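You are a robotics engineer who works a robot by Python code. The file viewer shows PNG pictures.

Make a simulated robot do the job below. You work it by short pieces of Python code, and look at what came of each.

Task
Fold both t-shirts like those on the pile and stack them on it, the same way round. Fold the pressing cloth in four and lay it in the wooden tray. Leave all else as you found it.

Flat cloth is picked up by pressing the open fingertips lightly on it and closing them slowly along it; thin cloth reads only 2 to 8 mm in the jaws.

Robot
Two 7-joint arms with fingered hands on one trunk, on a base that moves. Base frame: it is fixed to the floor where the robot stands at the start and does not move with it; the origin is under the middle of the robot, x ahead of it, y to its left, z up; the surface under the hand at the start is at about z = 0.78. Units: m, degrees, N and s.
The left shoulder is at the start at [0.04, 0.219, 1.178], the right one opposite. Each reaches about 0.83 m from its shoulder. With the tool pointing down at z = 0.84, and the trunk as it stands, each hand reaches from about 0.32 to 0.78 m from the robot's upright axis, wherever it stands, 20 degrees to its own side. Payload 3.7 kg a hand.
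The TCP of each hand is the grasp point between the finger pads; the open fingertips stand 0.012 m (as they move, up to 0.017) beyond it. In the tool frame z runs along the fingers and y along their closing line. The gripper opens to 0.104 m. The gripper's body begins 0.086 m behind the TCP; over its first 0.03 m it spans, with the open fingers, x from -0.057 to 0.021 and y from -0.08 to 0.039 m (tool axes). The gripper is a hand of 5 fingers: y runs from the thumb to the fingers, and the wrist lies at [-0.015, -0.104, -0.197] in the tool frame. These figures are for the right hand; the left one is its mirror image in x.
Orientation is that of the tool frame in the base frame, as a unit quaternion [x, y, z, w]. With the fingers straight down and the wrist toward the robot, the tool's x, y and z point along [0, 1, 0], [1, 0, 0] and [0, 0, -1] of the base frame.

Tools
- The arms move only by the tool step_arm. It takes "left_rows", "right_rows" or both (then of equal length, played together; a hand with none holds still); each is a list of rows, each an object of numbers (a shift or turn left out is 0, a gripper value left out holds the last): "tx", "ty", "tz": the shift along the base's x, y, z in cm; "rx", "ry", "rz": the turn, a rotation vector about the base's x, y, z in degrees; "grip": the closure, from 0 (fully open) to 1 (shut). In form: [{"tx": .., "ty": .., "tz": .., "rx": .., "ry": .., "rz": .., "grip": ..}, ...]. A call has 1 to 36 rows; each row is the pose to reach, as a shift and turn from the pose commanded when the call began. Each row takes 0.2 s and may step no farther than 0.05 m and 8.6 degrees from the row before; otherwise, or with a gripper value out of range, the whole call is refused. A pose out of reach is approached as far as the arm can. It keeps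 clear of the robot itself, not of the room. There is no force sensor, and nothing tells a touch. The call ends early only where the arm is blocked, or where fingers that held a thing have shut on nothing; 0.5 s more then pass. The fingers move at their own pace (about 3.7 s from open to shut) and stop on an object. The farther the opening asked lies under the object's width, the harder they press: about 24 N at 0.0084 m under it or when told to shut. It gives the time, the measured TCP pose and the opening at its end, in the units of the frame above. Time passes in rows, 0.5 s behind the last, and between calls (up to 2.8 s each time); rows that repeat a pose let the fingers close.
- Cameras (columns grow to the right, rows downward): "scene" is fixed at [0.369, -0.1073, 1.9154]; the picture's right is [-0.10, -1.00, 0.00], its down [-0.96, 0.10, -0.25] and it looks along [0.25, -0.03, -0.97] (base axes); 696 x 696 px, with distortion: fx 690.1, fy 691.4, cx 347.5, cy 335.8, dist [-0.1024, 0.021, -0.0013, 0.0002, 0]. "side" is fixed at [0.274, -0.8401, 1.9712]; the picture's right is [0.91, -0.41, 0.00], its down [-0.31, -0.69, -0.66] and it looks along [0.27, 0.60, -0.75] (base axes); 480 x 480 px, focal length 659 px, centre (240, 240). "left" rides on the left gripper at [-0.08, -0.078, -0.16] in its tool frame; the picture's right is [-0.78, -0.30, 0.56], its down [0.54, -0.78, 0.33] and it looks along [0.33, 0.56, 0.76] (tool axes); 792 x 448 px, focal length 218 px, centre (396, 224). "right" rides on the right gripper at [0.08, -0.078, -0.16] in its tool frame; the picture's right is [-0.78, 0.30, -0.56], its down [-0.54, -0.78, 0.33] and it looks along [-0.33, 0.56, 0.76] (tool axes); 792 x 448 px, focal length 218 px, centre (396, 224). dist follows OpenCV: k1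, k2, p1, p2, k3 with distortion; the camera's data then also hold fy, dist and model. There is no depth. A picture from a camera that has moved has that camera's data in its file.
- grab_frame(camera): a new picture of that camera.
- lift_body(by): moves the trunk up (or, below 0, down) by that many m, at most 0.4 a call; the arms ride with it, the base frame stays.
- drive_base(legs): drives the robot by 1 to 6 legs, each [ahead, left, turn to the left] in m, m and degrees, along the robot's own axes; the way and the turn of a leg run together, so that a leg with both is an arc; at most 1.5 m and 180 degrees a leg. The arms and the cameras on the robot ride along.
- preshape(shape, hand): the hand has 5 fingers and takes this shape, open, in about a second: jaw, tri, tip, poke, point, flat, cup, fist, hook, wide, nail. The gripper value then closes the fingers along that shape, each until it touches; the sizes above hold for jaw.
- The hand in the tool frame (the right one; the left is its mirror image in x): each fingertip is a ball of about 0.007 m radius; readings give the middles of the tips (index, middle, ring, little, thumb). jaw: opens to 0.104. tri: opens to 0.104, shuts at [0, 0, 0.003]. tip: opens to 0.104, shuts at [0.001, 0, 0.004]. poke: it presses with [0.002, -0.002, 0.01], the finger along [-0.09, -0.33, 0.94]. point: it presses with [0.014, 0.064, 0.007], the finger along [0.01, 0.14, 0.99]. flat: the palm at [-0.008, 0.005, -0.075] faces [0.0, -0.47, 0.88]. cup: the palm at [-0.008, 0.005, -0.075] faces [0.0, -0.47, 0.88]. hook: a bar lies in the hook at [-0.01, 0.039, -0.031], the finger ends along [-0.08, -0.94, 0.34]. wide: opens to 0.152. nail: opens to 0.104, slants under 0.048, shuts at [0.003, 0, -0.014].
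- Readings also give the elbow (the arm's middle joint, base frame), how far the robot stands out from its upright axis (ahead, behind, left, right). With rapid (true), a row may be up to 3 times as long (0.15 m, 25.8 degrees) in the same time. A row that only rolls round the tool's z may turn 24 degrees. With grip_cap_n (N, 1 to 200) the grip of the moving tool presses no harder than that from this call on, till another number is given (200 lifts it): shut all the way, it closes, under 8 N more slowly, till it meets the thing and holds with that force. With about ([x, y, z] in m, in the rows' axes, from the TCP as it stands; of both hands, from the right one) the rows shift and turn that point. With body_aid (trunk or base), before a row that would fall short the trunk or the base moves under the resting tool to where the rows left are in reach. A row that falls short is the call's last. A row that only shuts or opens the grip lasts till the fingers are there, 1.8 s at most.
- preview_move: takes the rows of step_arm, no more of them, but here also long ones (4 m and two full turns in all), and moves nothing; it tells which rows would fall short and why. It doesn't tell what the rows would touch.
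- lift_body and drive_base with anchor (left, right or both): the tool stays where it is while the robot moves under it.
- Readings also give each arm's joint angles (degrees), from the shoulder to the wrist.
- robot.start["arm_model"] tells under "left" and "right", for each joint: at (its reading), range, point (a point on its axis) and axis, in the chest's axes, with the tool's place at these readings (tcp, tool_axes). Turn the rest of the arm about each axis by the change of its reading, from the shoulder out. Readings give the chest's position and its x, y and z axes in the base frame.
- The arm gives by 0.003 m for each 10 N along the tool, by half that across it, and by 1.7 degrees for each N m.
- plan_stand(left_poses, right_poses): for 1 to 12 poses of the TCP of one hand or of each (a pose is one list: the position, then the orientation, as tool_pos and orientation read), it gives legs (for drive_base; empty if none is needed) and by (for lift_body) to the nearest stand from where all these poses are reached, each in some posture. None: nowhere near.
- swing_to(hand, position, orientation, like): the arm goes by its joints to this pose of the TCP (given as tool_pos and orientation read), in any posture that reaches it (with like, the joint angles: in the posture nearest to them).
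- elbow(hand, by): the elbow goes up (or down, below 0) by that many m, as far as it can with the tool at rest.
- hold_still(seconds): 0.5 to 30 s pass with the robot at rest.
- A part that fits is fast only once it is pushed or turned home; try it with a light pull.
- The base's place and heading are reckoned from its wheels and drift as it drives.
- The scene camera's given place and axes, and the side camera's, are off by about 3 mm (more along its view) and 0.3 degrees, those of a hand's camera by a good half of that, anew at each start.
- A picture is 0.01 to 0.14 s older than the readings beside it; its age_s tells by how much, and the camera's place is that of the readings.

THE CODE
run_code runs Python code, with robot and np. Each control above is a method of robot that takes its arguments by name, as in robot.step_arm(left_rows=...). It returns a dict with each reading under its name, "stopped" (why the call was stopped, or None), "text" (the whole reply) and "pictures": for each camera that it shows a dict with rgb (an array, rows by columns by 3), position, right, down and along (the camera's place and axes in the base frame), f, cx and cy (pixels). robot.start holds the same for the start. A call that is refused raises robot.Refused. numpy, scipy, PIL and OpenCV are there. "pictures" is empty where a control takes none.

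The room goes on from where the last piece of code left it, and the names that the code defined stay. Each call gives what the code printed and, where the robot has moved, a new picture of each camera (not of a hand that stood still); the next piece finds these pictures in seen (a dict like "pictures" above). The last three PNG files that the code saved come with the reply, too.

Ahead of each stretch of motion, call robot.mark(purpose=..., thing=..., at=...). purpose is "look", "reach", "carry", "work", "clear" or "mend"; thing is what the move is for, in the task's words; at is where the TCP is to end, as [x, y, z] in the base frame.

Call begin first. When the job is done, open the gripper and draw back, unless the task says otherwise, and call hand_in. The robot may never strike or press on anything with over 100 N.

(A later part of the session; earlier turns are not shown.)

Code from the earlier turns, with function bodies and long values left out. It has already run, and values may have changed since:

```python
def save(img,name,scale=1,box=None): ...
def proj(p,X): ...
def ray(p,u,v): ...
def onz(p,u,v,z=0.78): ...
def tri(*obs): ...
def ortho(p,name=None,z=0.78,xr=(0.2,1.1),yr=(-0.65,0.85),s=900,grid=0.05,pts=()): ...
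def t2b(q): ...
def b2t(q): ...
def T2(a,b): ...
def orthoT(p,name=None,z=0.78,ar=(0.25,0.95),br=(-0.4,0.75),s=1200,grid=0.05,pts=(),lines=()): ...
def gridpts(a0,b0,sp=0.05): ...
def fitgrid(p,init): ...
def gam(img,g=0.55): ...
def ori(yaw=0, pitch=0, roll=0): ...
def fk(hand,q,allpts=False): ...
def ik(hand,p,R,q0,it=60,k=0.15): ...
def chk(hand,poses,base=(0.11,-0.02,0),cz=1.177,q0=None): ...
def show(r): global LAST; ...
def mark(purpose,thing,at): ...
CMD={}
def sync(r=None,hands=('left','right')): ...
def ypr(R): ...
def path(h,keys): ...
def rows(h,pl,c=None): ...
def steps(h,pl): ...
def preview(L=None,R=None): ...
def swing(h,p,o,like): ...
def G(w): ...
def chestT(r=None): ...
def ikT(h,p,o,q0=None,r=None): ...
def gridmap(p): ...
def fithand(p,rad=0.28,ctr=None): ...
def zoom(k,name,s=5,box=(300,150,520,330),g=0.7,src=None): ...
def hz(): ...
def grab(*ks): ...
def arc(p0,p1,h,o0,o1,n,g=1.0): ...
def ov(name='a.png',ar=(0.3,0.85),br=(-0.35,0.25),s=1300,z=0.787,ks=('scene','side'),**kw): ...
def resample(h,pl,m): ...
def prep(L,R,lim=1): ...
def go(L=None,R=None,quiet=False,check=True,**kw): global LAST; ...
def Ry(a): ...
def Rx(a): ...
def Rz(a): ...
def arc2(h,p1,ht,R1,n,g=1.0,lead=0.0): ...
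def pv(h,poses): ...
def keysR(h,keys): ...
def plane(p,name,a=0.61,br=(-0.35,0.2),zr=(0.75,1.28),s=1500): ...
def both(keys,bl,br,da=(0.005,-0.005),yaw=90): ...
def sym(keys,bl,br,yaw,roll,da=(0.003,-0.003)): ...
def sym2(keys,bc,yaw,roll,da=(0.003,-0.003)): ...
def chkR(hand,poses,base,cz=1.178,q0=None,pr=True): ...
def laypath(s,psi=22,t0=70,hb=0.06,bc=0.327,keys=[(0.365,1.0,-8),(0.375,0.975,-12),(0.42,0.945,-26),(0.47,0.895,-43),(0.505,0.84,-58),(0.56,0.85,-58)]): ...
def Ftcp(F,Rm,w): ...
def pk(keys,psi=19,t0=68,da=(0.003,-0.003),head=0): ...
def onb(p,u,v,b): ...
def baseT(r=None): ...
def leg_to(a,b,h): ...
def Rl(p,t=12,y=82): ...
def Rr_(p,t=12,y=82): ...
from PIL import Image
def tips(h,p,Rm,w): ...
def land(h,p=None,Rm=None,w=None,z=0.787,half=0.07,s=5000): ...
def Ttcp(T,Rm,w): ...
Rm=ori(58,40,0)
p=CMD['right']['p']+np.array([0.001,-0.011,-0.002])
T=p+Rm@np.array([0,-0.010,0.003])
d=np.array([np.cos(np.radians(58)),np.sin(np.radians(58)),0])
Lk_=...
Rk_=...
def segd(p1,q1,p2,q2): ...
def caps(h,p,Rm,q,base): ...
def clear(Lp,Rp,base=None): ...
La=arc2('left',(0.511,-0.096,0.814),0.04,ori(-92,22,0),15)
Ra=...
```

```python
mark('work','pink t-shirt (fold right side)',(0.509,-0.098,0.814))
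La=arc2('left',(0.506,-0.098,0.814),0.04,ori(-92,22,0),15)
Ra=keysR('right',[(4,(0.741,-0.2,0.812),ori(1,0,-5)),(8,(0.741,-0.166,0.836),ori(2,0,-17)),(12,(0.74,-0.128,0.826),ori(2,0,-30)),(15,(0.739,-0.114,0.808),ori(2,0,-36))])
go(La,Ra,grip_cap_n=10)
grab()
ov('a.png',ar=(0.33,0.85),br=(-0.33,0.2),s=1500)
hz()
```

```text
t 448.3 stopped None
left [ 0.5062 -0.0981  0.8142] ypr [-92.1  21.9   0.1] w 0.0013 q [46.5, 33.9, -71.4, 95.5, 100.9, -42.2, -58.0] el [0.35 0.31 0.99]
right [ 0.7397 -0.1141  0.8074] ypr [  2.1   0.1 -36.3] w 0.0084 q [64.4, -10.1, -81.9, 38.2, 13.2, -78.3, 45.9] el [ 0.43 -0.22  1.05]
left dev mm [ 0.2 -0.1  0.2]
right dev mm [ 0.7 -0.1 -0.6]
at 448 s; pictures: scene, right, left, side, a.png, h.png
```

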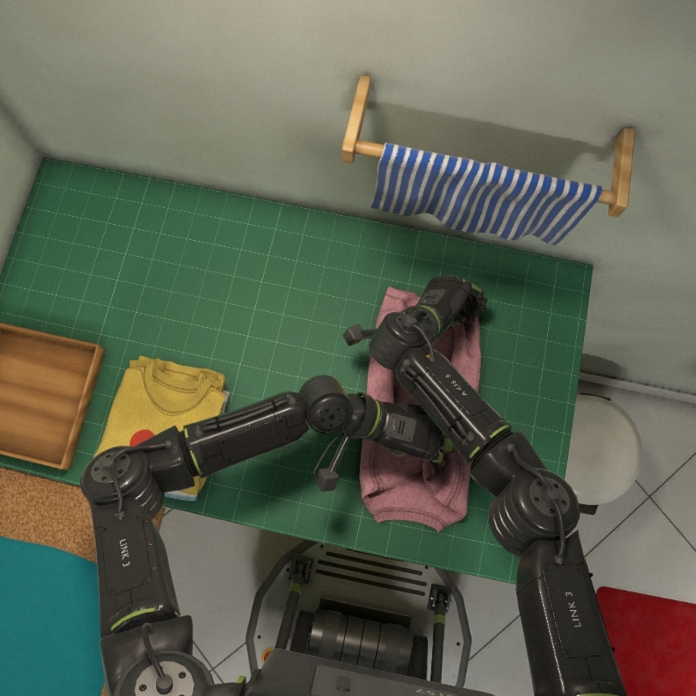

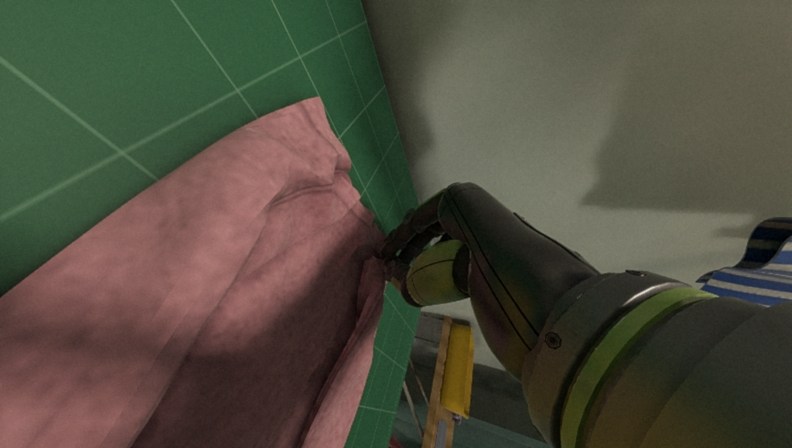

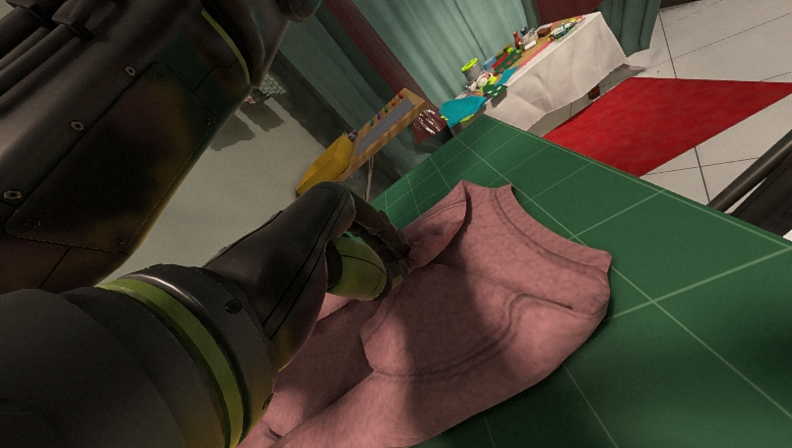

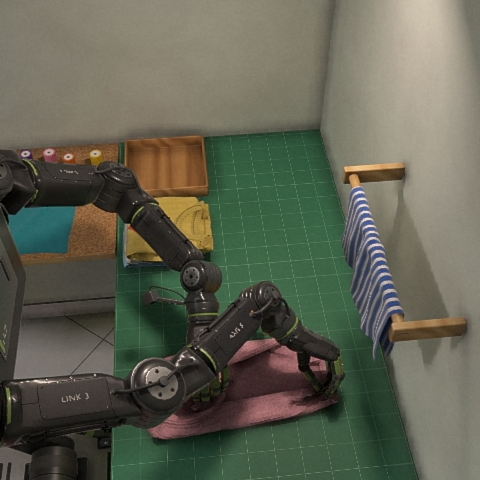

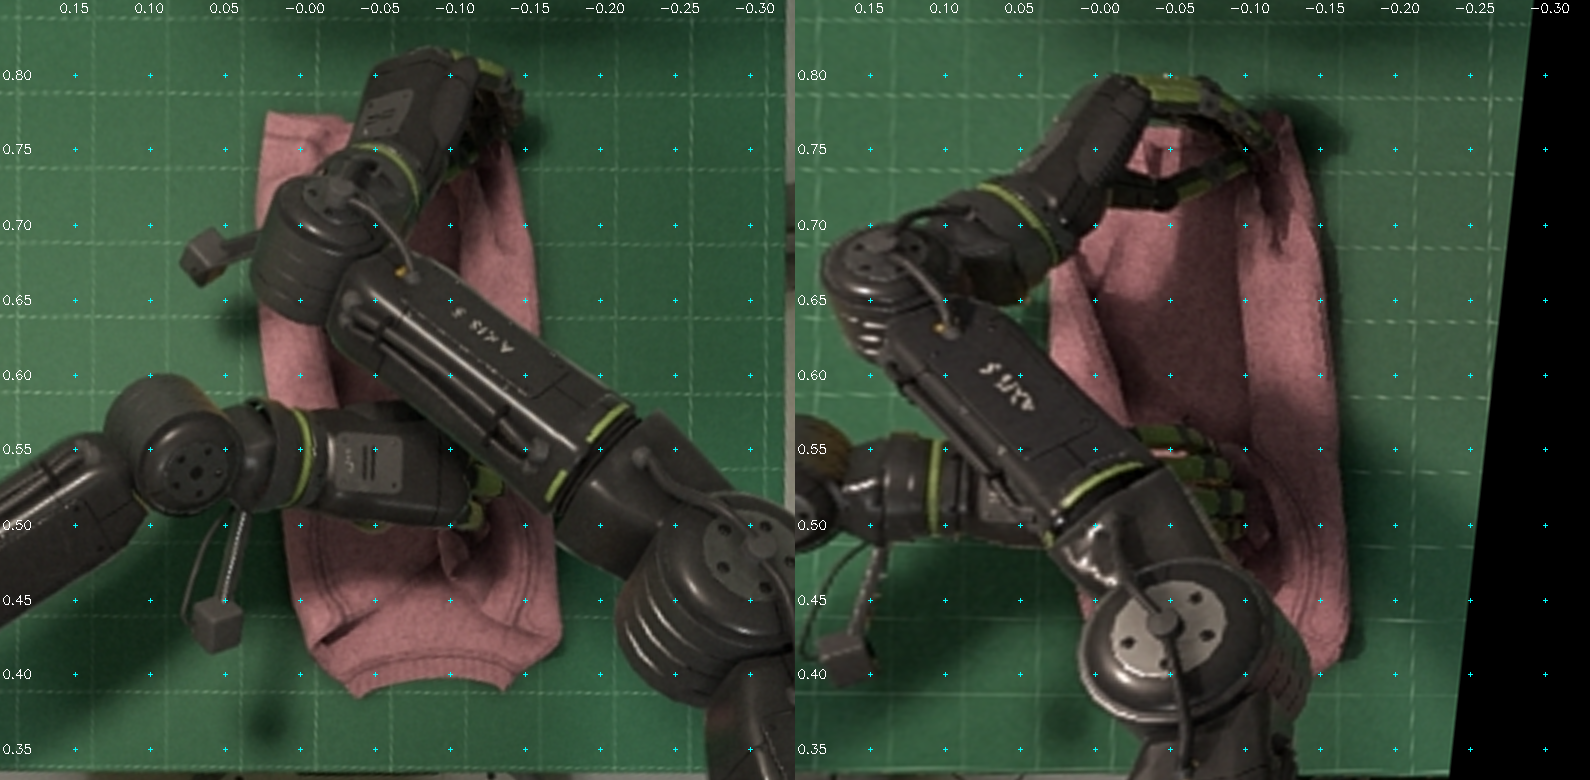

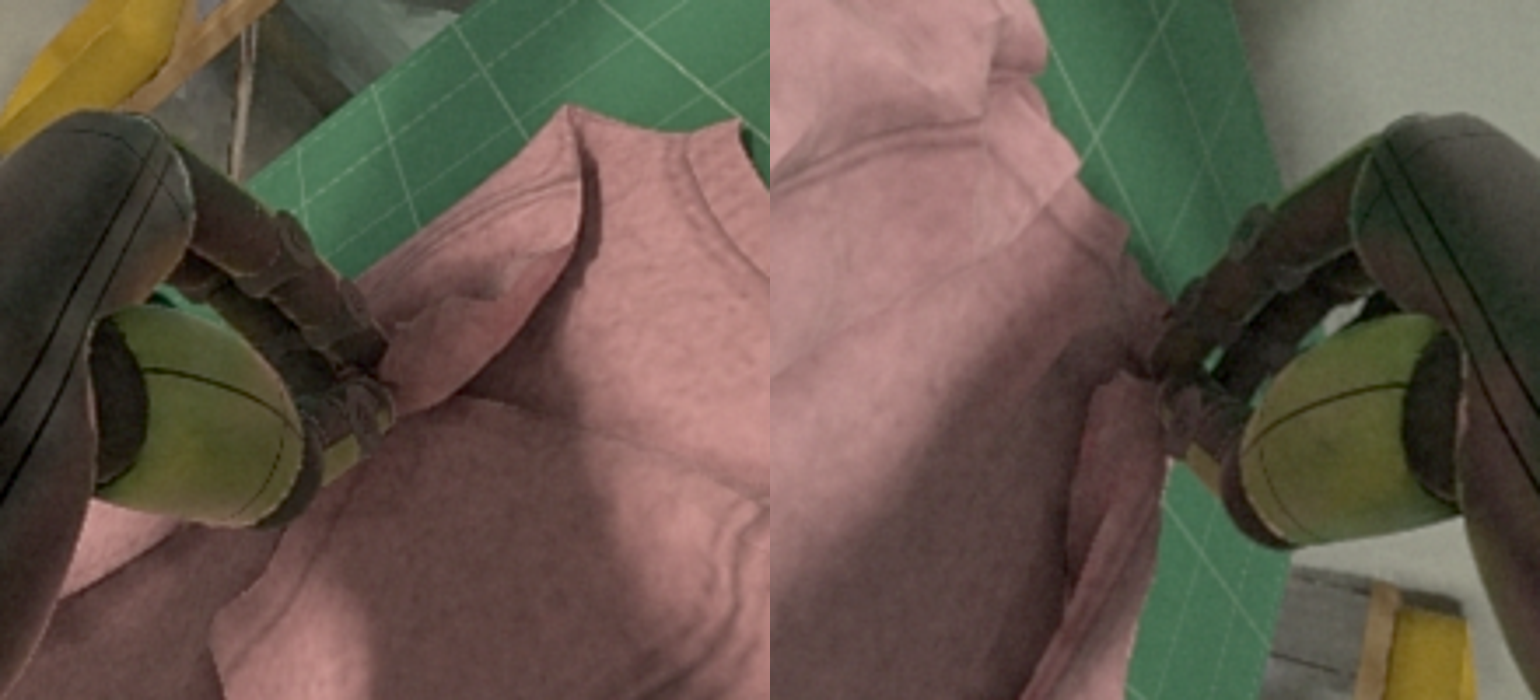

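```python
Rk_=keysR('right',[(2,(0.74,-0.118,0.806),ori(2,0,-36),1.0),(6,(0.747,-0.117,0.808),ori(2,0,-35),G(0.024)),(10,(0.748,-0.104,0.838),ori(6,0,-24),G(0.028)),(17,(0.75,-0.135,0.86),ori(24,-3,7),G(0.04))])
Lk_=keysR('left',[(2,(0.506,-0.094,0.811),ori(-92,20,0),1.0),(7,(0.506,-0.084,0.812),ori(-92,14,0),G(0.026)),(11,(0.506,-0.085,0.838),ori(-92,2,0),G(0.036)),(17,(0.508,-0.118,0.836),ori(-92,-17,0),G(0.04))])
clear(Lk_,Rk_)
mark('clear','pink t-shirt',(0.75,-0.135,0.86))
go(Lk_,Rk_,grip_cap_n=10)
grab()
ov('a.png',ar=(0.33,0.85),br=(-0.33,0.2),s=1500)
hz()
```

```text
0 0.017 ('hand', 'fore') err 0.000 0.000 | 1 0.017 ('hand', 'fore') err 0.000 0.000 | 2 0.017 ('hand', 'fore') err 0.000 0.000 | 3 0.018 ('hand', 'fore') err 0.000 0.000 | 4 0.019 ('hand', 'fore') err 0.000 0.000 | 5 0.020 ('hand', 'fore') err 0.000 0.000 | 6 0.023 ('hand', 'fore') err 0.000 0.000 | 7 0.027 ('hand', 'fore') err 0.000 0.000 | 8 0.029 ('hand', 'fore') err 0.000 0.000 | 9 0.030 ('hand', 'fore') err 0.000 0.000 | 10 0.037 ('hand', 'fore') err 0.000 0.000 | 11 0.052 ('hand', 'fore') err 0.000 0.000 | 12 0.064 ('hand', 'cam') err 0.000 0.000 | 13 0.067 ('hand', 'cam') err 0.000 0.000 | 14 0.070 ('fore', 'cam') err 0.000 0.000 | 15 0.072 ('fore', 'cam') err 0.000 0.000 | 16 0.073 ('fore', 'cam') err 0.000 0.000 | t 452.5 stopped None
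left [ 0.5078 -0.1197  0.8363] ypr [-91.8 -16.8   0. ] w 0.0391 q [70.4, 14.6, -87.8, 92.9, 75.7, -68.5, -14.6] el [0.44 0.21 1.07]
right [ 0.7503 -0.1363  0.8593] ypr [23.9 -2.9  7. ] w 0.04 q [65.0, 17.4, -63.7, 60.6, 58.4, -58.3, 15.7] el [ 0.43 -0.37  1.05]
left dev mm [-0.2 -1.7  0.3]
right dev mm [ 0.3 -1.3 -0.7]
at 453 s; pictures: scene, right, left, side, a.png, h.png
```

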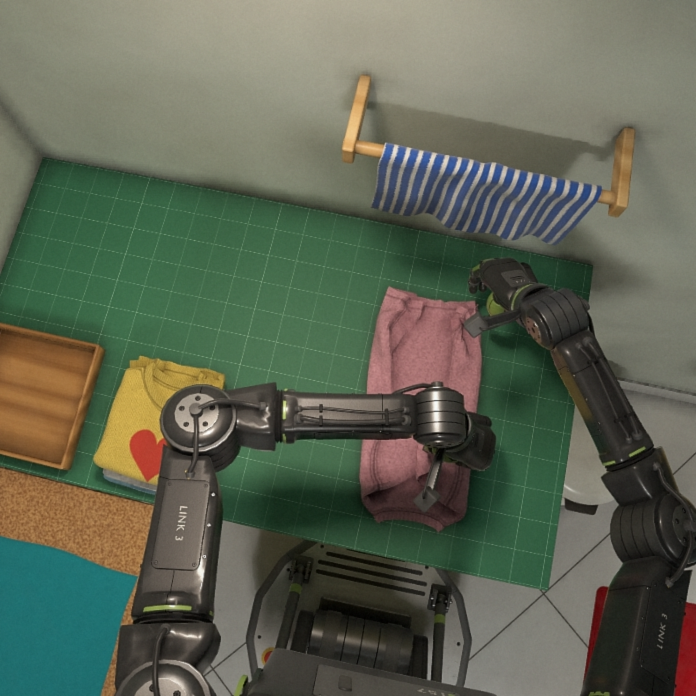

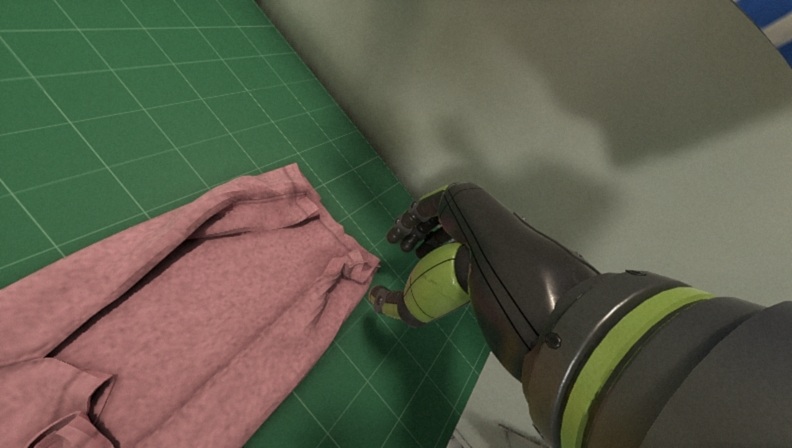

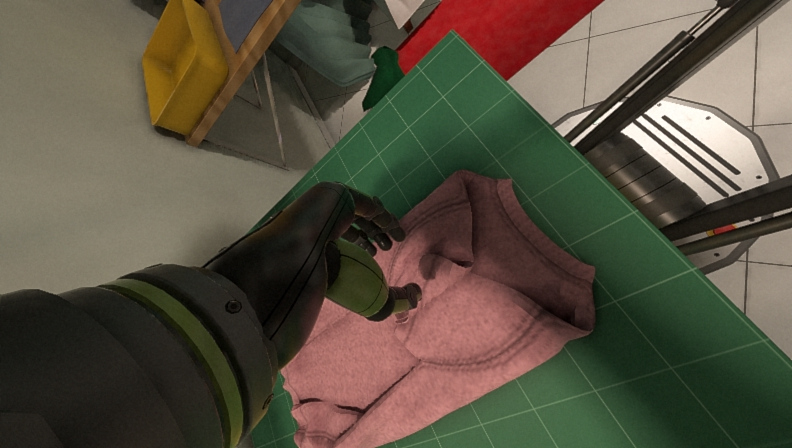

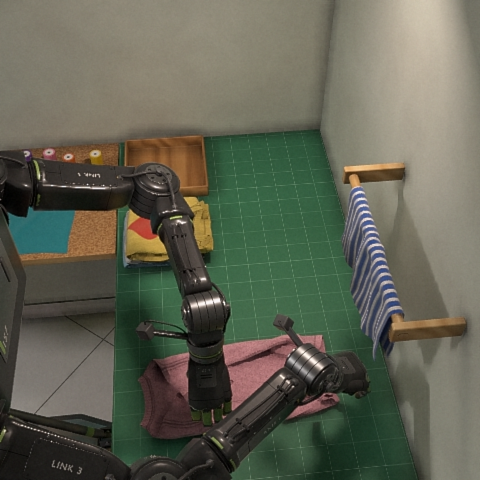

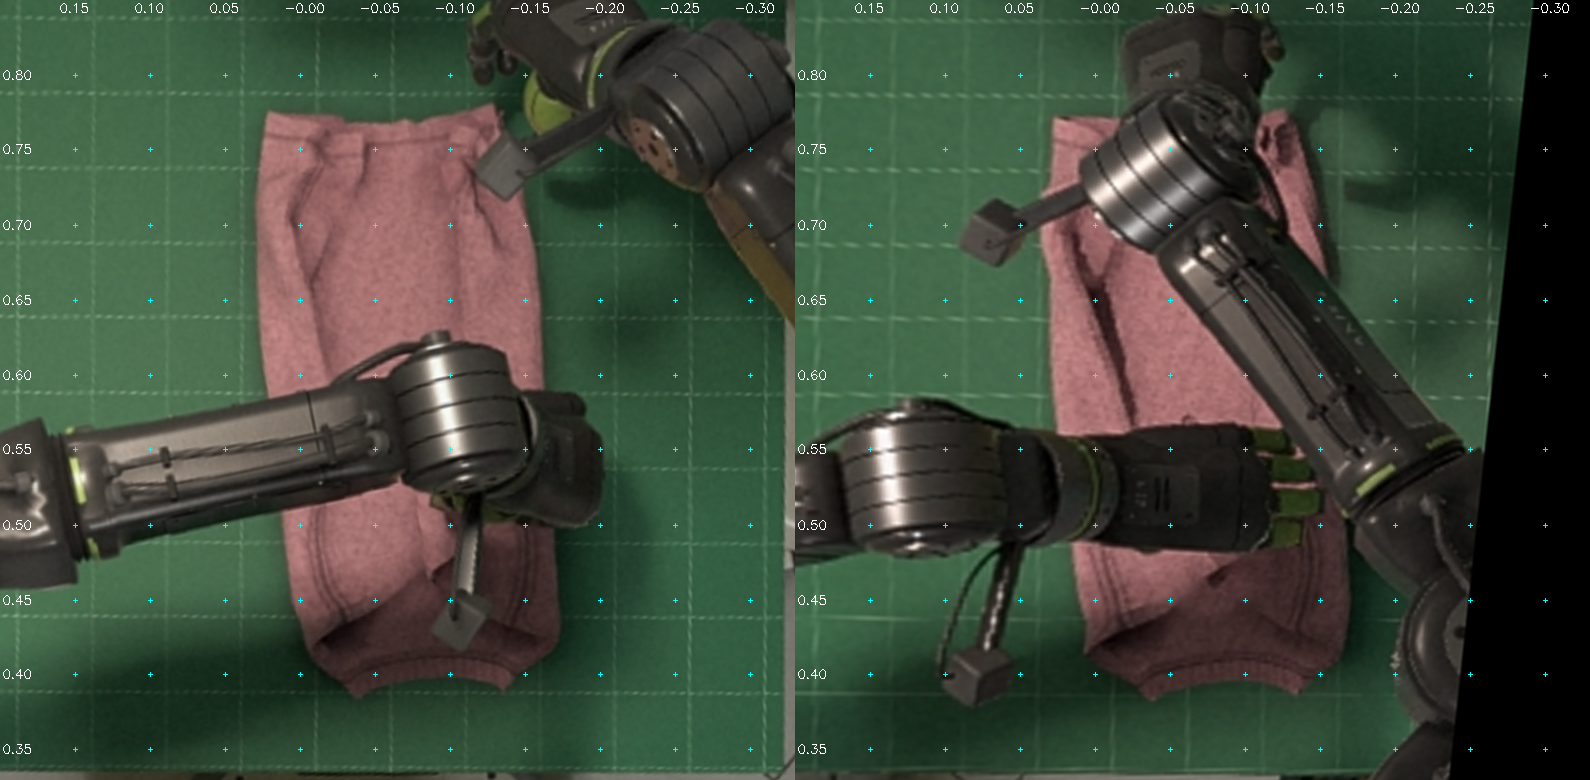

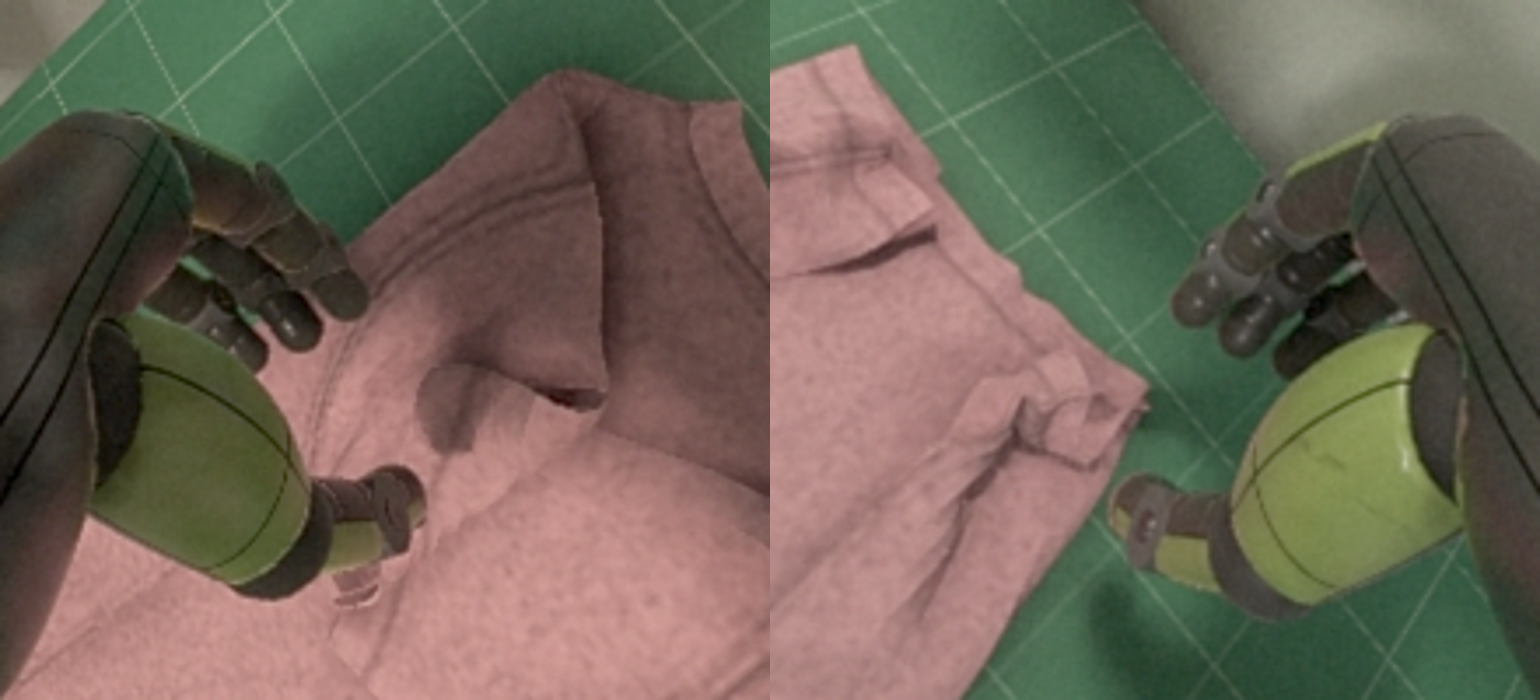

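```python
Image.fromarray(land('left',p=(0.505,-0.118,0.812),z=0.798,half=0.08)).save('t.png')
zoom('right','r.png',3,(0,140,440,448))
```

```text
left [[0.498, -0.142, 0.8], [0.515, -0.143, 0.8], [0.531, -0.145, 0.804], [0.506, -0.09, 0.817]]
at 453 s; pictures: t.png, r.png
```

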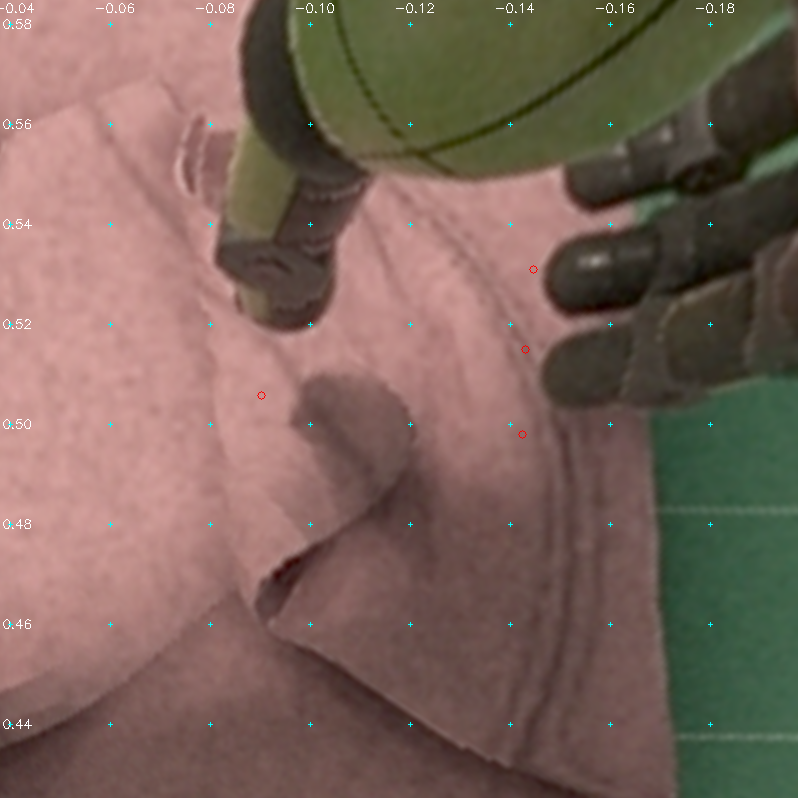

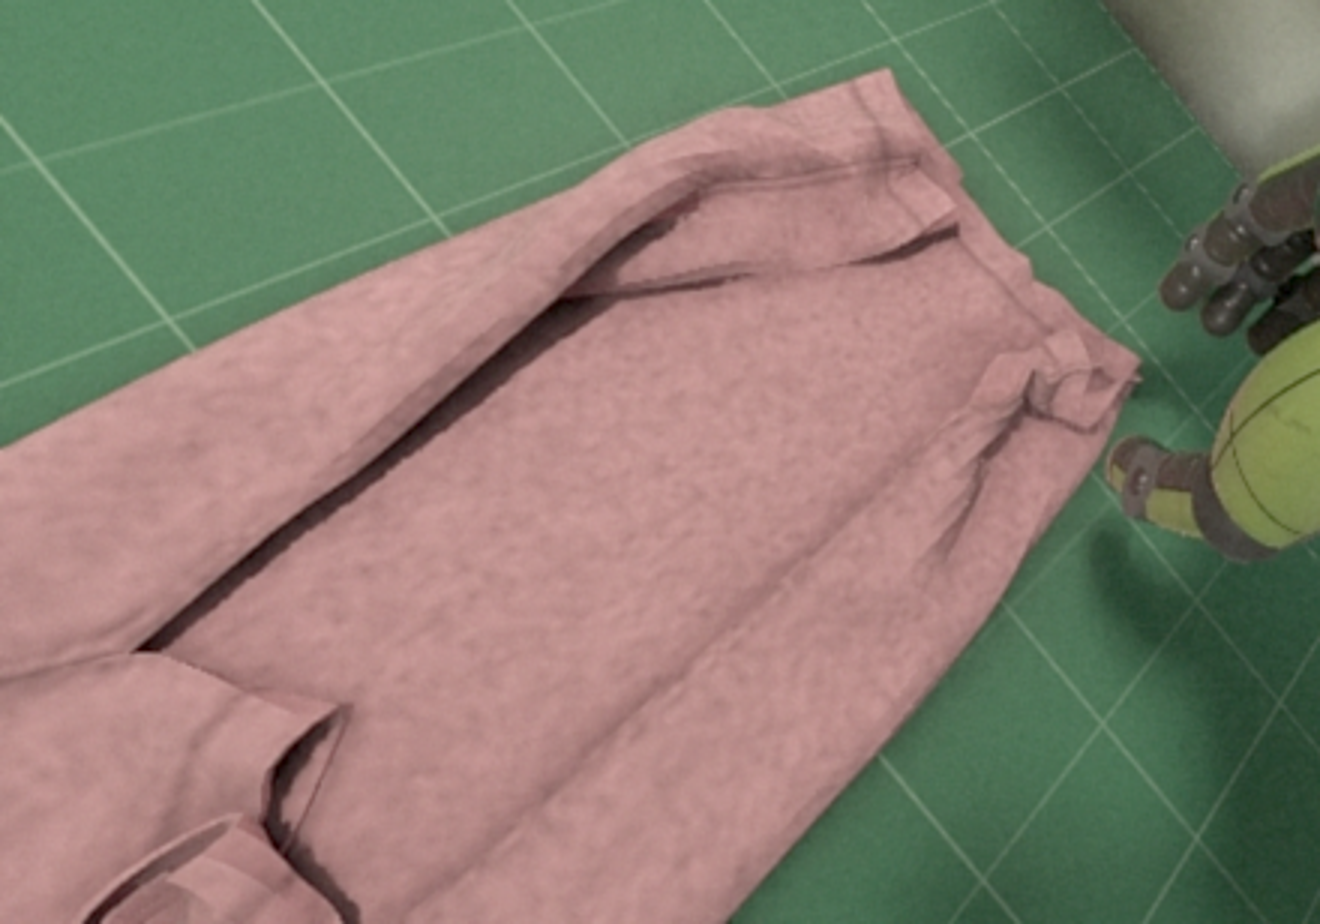

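```python
mark('work','pink t-shirt (flatten right cuff)',(0.502,-0.01,0.818))
Lk_=keysR('left',[(3,(0.501,-0.112,0.8145),ori(-92,-17,0),G(0.04)),(7,(0.501,-0.07,0.8155),ori(-92,-17,0),G(0.04)),(12,(0.502,-0.012,0.8185),ori(-92,-17,0),G(0.04)),(15,(0.53,0.015,0.855),ori(-80,-12,-1),G(0.04)),(24,(0.72,0.005,0.86),ori(-24,-3,-7),G(0.042))])
go(Lk_,None)
grab()
ov('a.png',ar=(0.33,0.85),br=(-0.25,0.12),s=1900)
hz()
```

```text
t 458.4 stopped None
left [0.7202 0.0047 0.8596] ypr [-24.3  -3.   -7.2] w 0.0409 q [70.0, 26.8, -78.0, 72.7, 64.8, -53.1, 25.5] el [0.43 0.27 1.08]
right [ 0.7503 -0.1358  0.8593] ypr [23.9 -2.9  7. ] w 0.04 q [65.0, 17.5, -63.7, 60.7, 58.3, -58.3, 15.8] el [ 0.43 -0.37  1.05]
left dev mm [ 0.2 -0.3 -0.4]
at 458 s; pictures: scene, left, side, a.png, h.png
```

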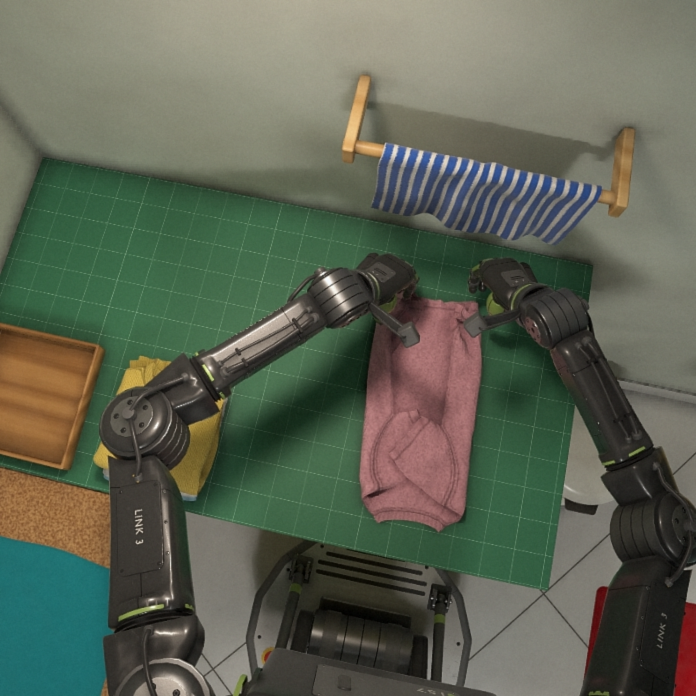

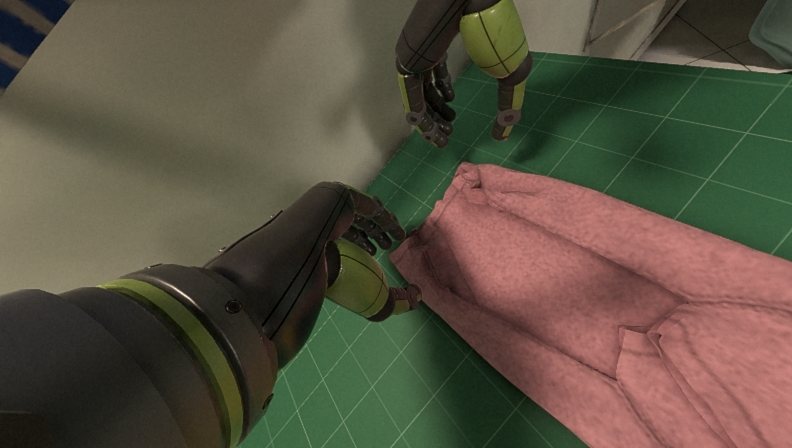

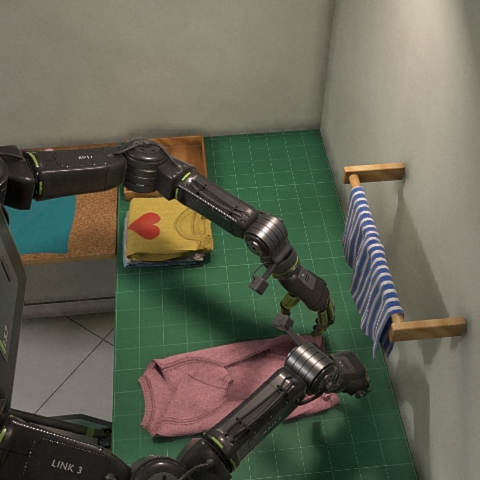

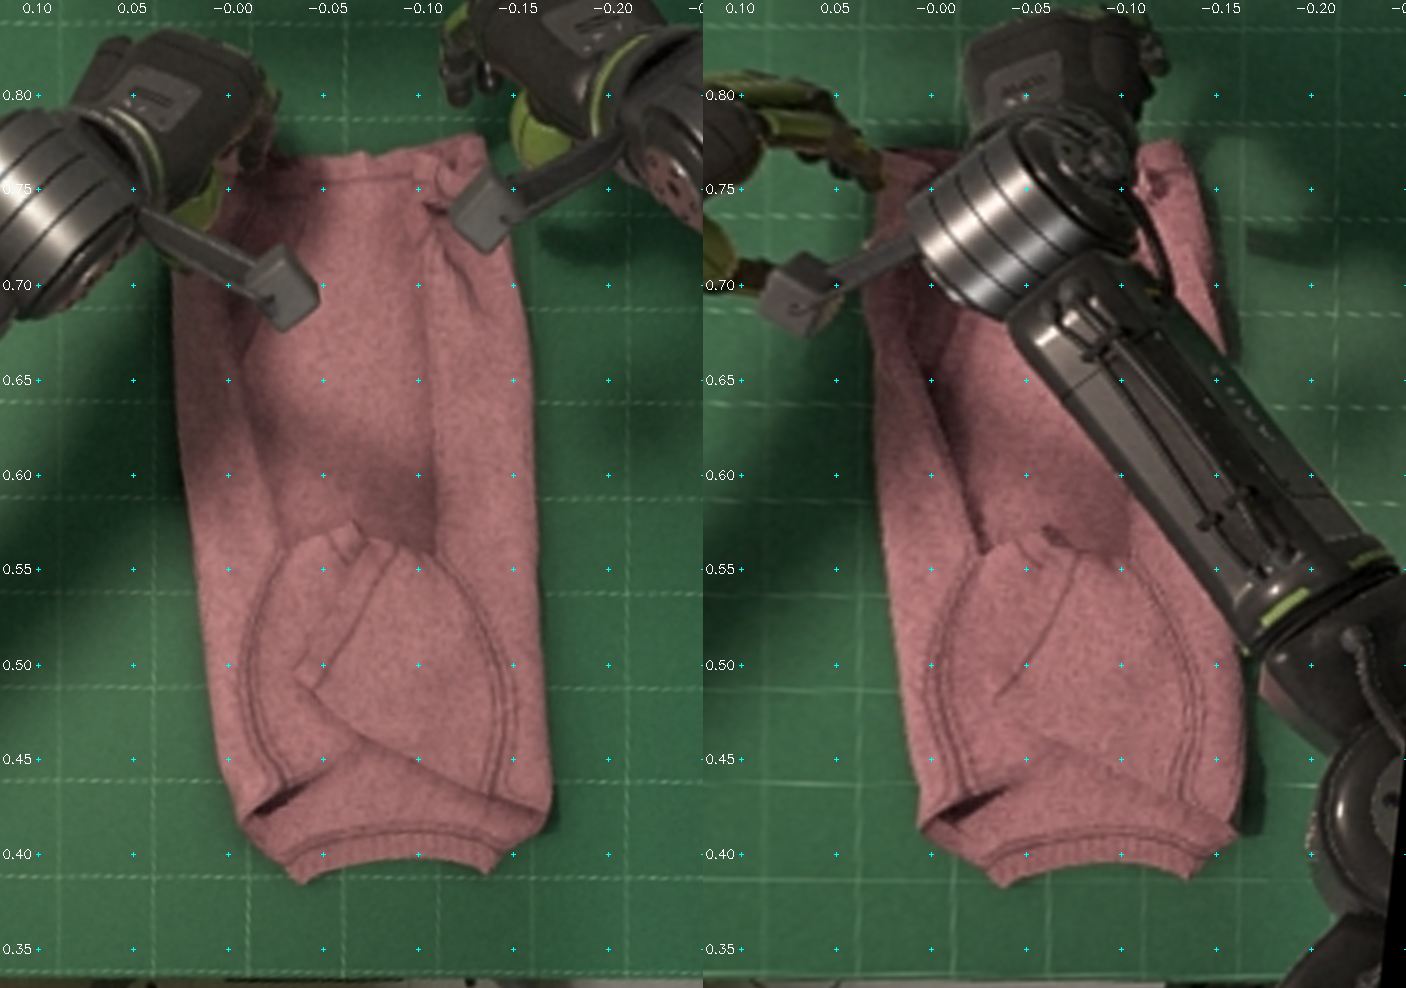

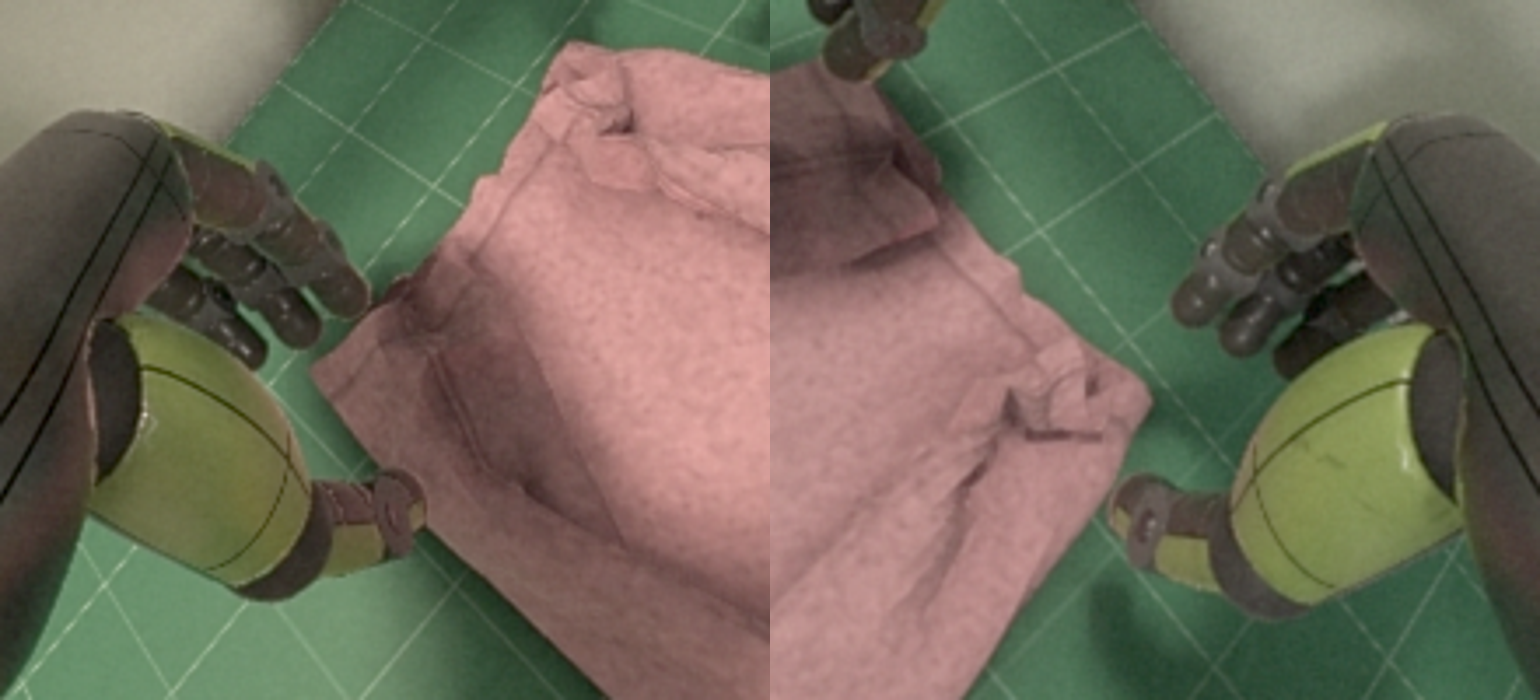

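```python
Rm=ori(82,40,0); w=0.03
p=Ttcp((0.643,-0.04,0.799),Rm,w); print(p)
Rk_=keysR('right',[(7,(0.68,-0.11,0.865),ori(55,18,3),G(0.034)),(14,p,Rm,G(w))])
Lk_=keysR('left',[(7,(0.745,0.055,0.87),ori(-24,-3,-7),G(0.042))])
clear(Lk_,Rk_)
print(chkR('right',[(p,Rm)],baseT()))
mark('reach','pink t-shirt (left flap)',p)
go(Lk_,Rk_)
grab()
zoom('right','r.png',5,(250,130,530,350))
ov('a.png',ar=(0.5,0.8),br=(-0.17,0.06),s=3300,grid=0.02)
```

```text
[ 0.64518372 -0.02446204  0.81608225]
0 0.050 ('cam', 'cam') err 0.000 0.000 | 1 0.061 ('cam', 'cam') err 0.000 0.000 | 2 0.082 ('cam', 'cam') err 0.000 0.000 | 3 0.102 ('fing', 'fing') err 0.000 0.000 | 4 0.110 ('fing', 'fing') err 0.000 0.000 | 5 0.116 ('fing', 'fing') err 0.000 0.000 | 6 0.117 ('fing', 'fing') err 0.000 0.000 | 7 0.112 ('fing', 'fing') err 0.000 0.000 | 8 0.103 ('fing', 'fing') err 0.000 0.000 | 9 0.094 ('fing', 'fing') err 0.000 0.000 | 10 0.086 ('fing', 'fing') err 0.000 0.000 | 11 0.081 ('fing', 'fing') err 0.000 0.000 | 12 0.079 ('fing', 'fing') err 0.000 0.000 | 13 0.079 ('fing', 'fing') err 0.000 0.000 | right [ 0.645 -0.024  0.816] [ 38.   8. -32.  54. 102. -61. -88.] err 0.000 0 elbow [ 0.36 -0.32  0.94]
[(array([ 37.90459474,   7.62867986, -31.82253142,  54.2582253 ,
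       102.1513329 , -61.42290179, -87.92545962]), np.float64(1.2629740013912078e-15), np.float64(3.1012460311669485e-13))]
t 461.7 stopped None
left [0.745  0.055  0.8696] ypr [-24.3  -3.   -7.2] w 0.0409 q [71.4, 29.2, -76.5, 66.0, 72.7, -52.4, 13.9] el [0.42 0.28 1.09]
right [ 0.6448 -0.0241  0.8163] ypr [82.1 40.   0.1] w 0.0293 q [41.2, 12.9, -44.7, 56.1, 115.0, -55.0, -89.3] el [ 0.36 -0.35  0.95]
left dev mm [ 0.   0.  -0.4]
right dev mm [-0.4  0.3  0.2]
at 462 s; pictures: scene, right, left, side, r.png, a.png
```

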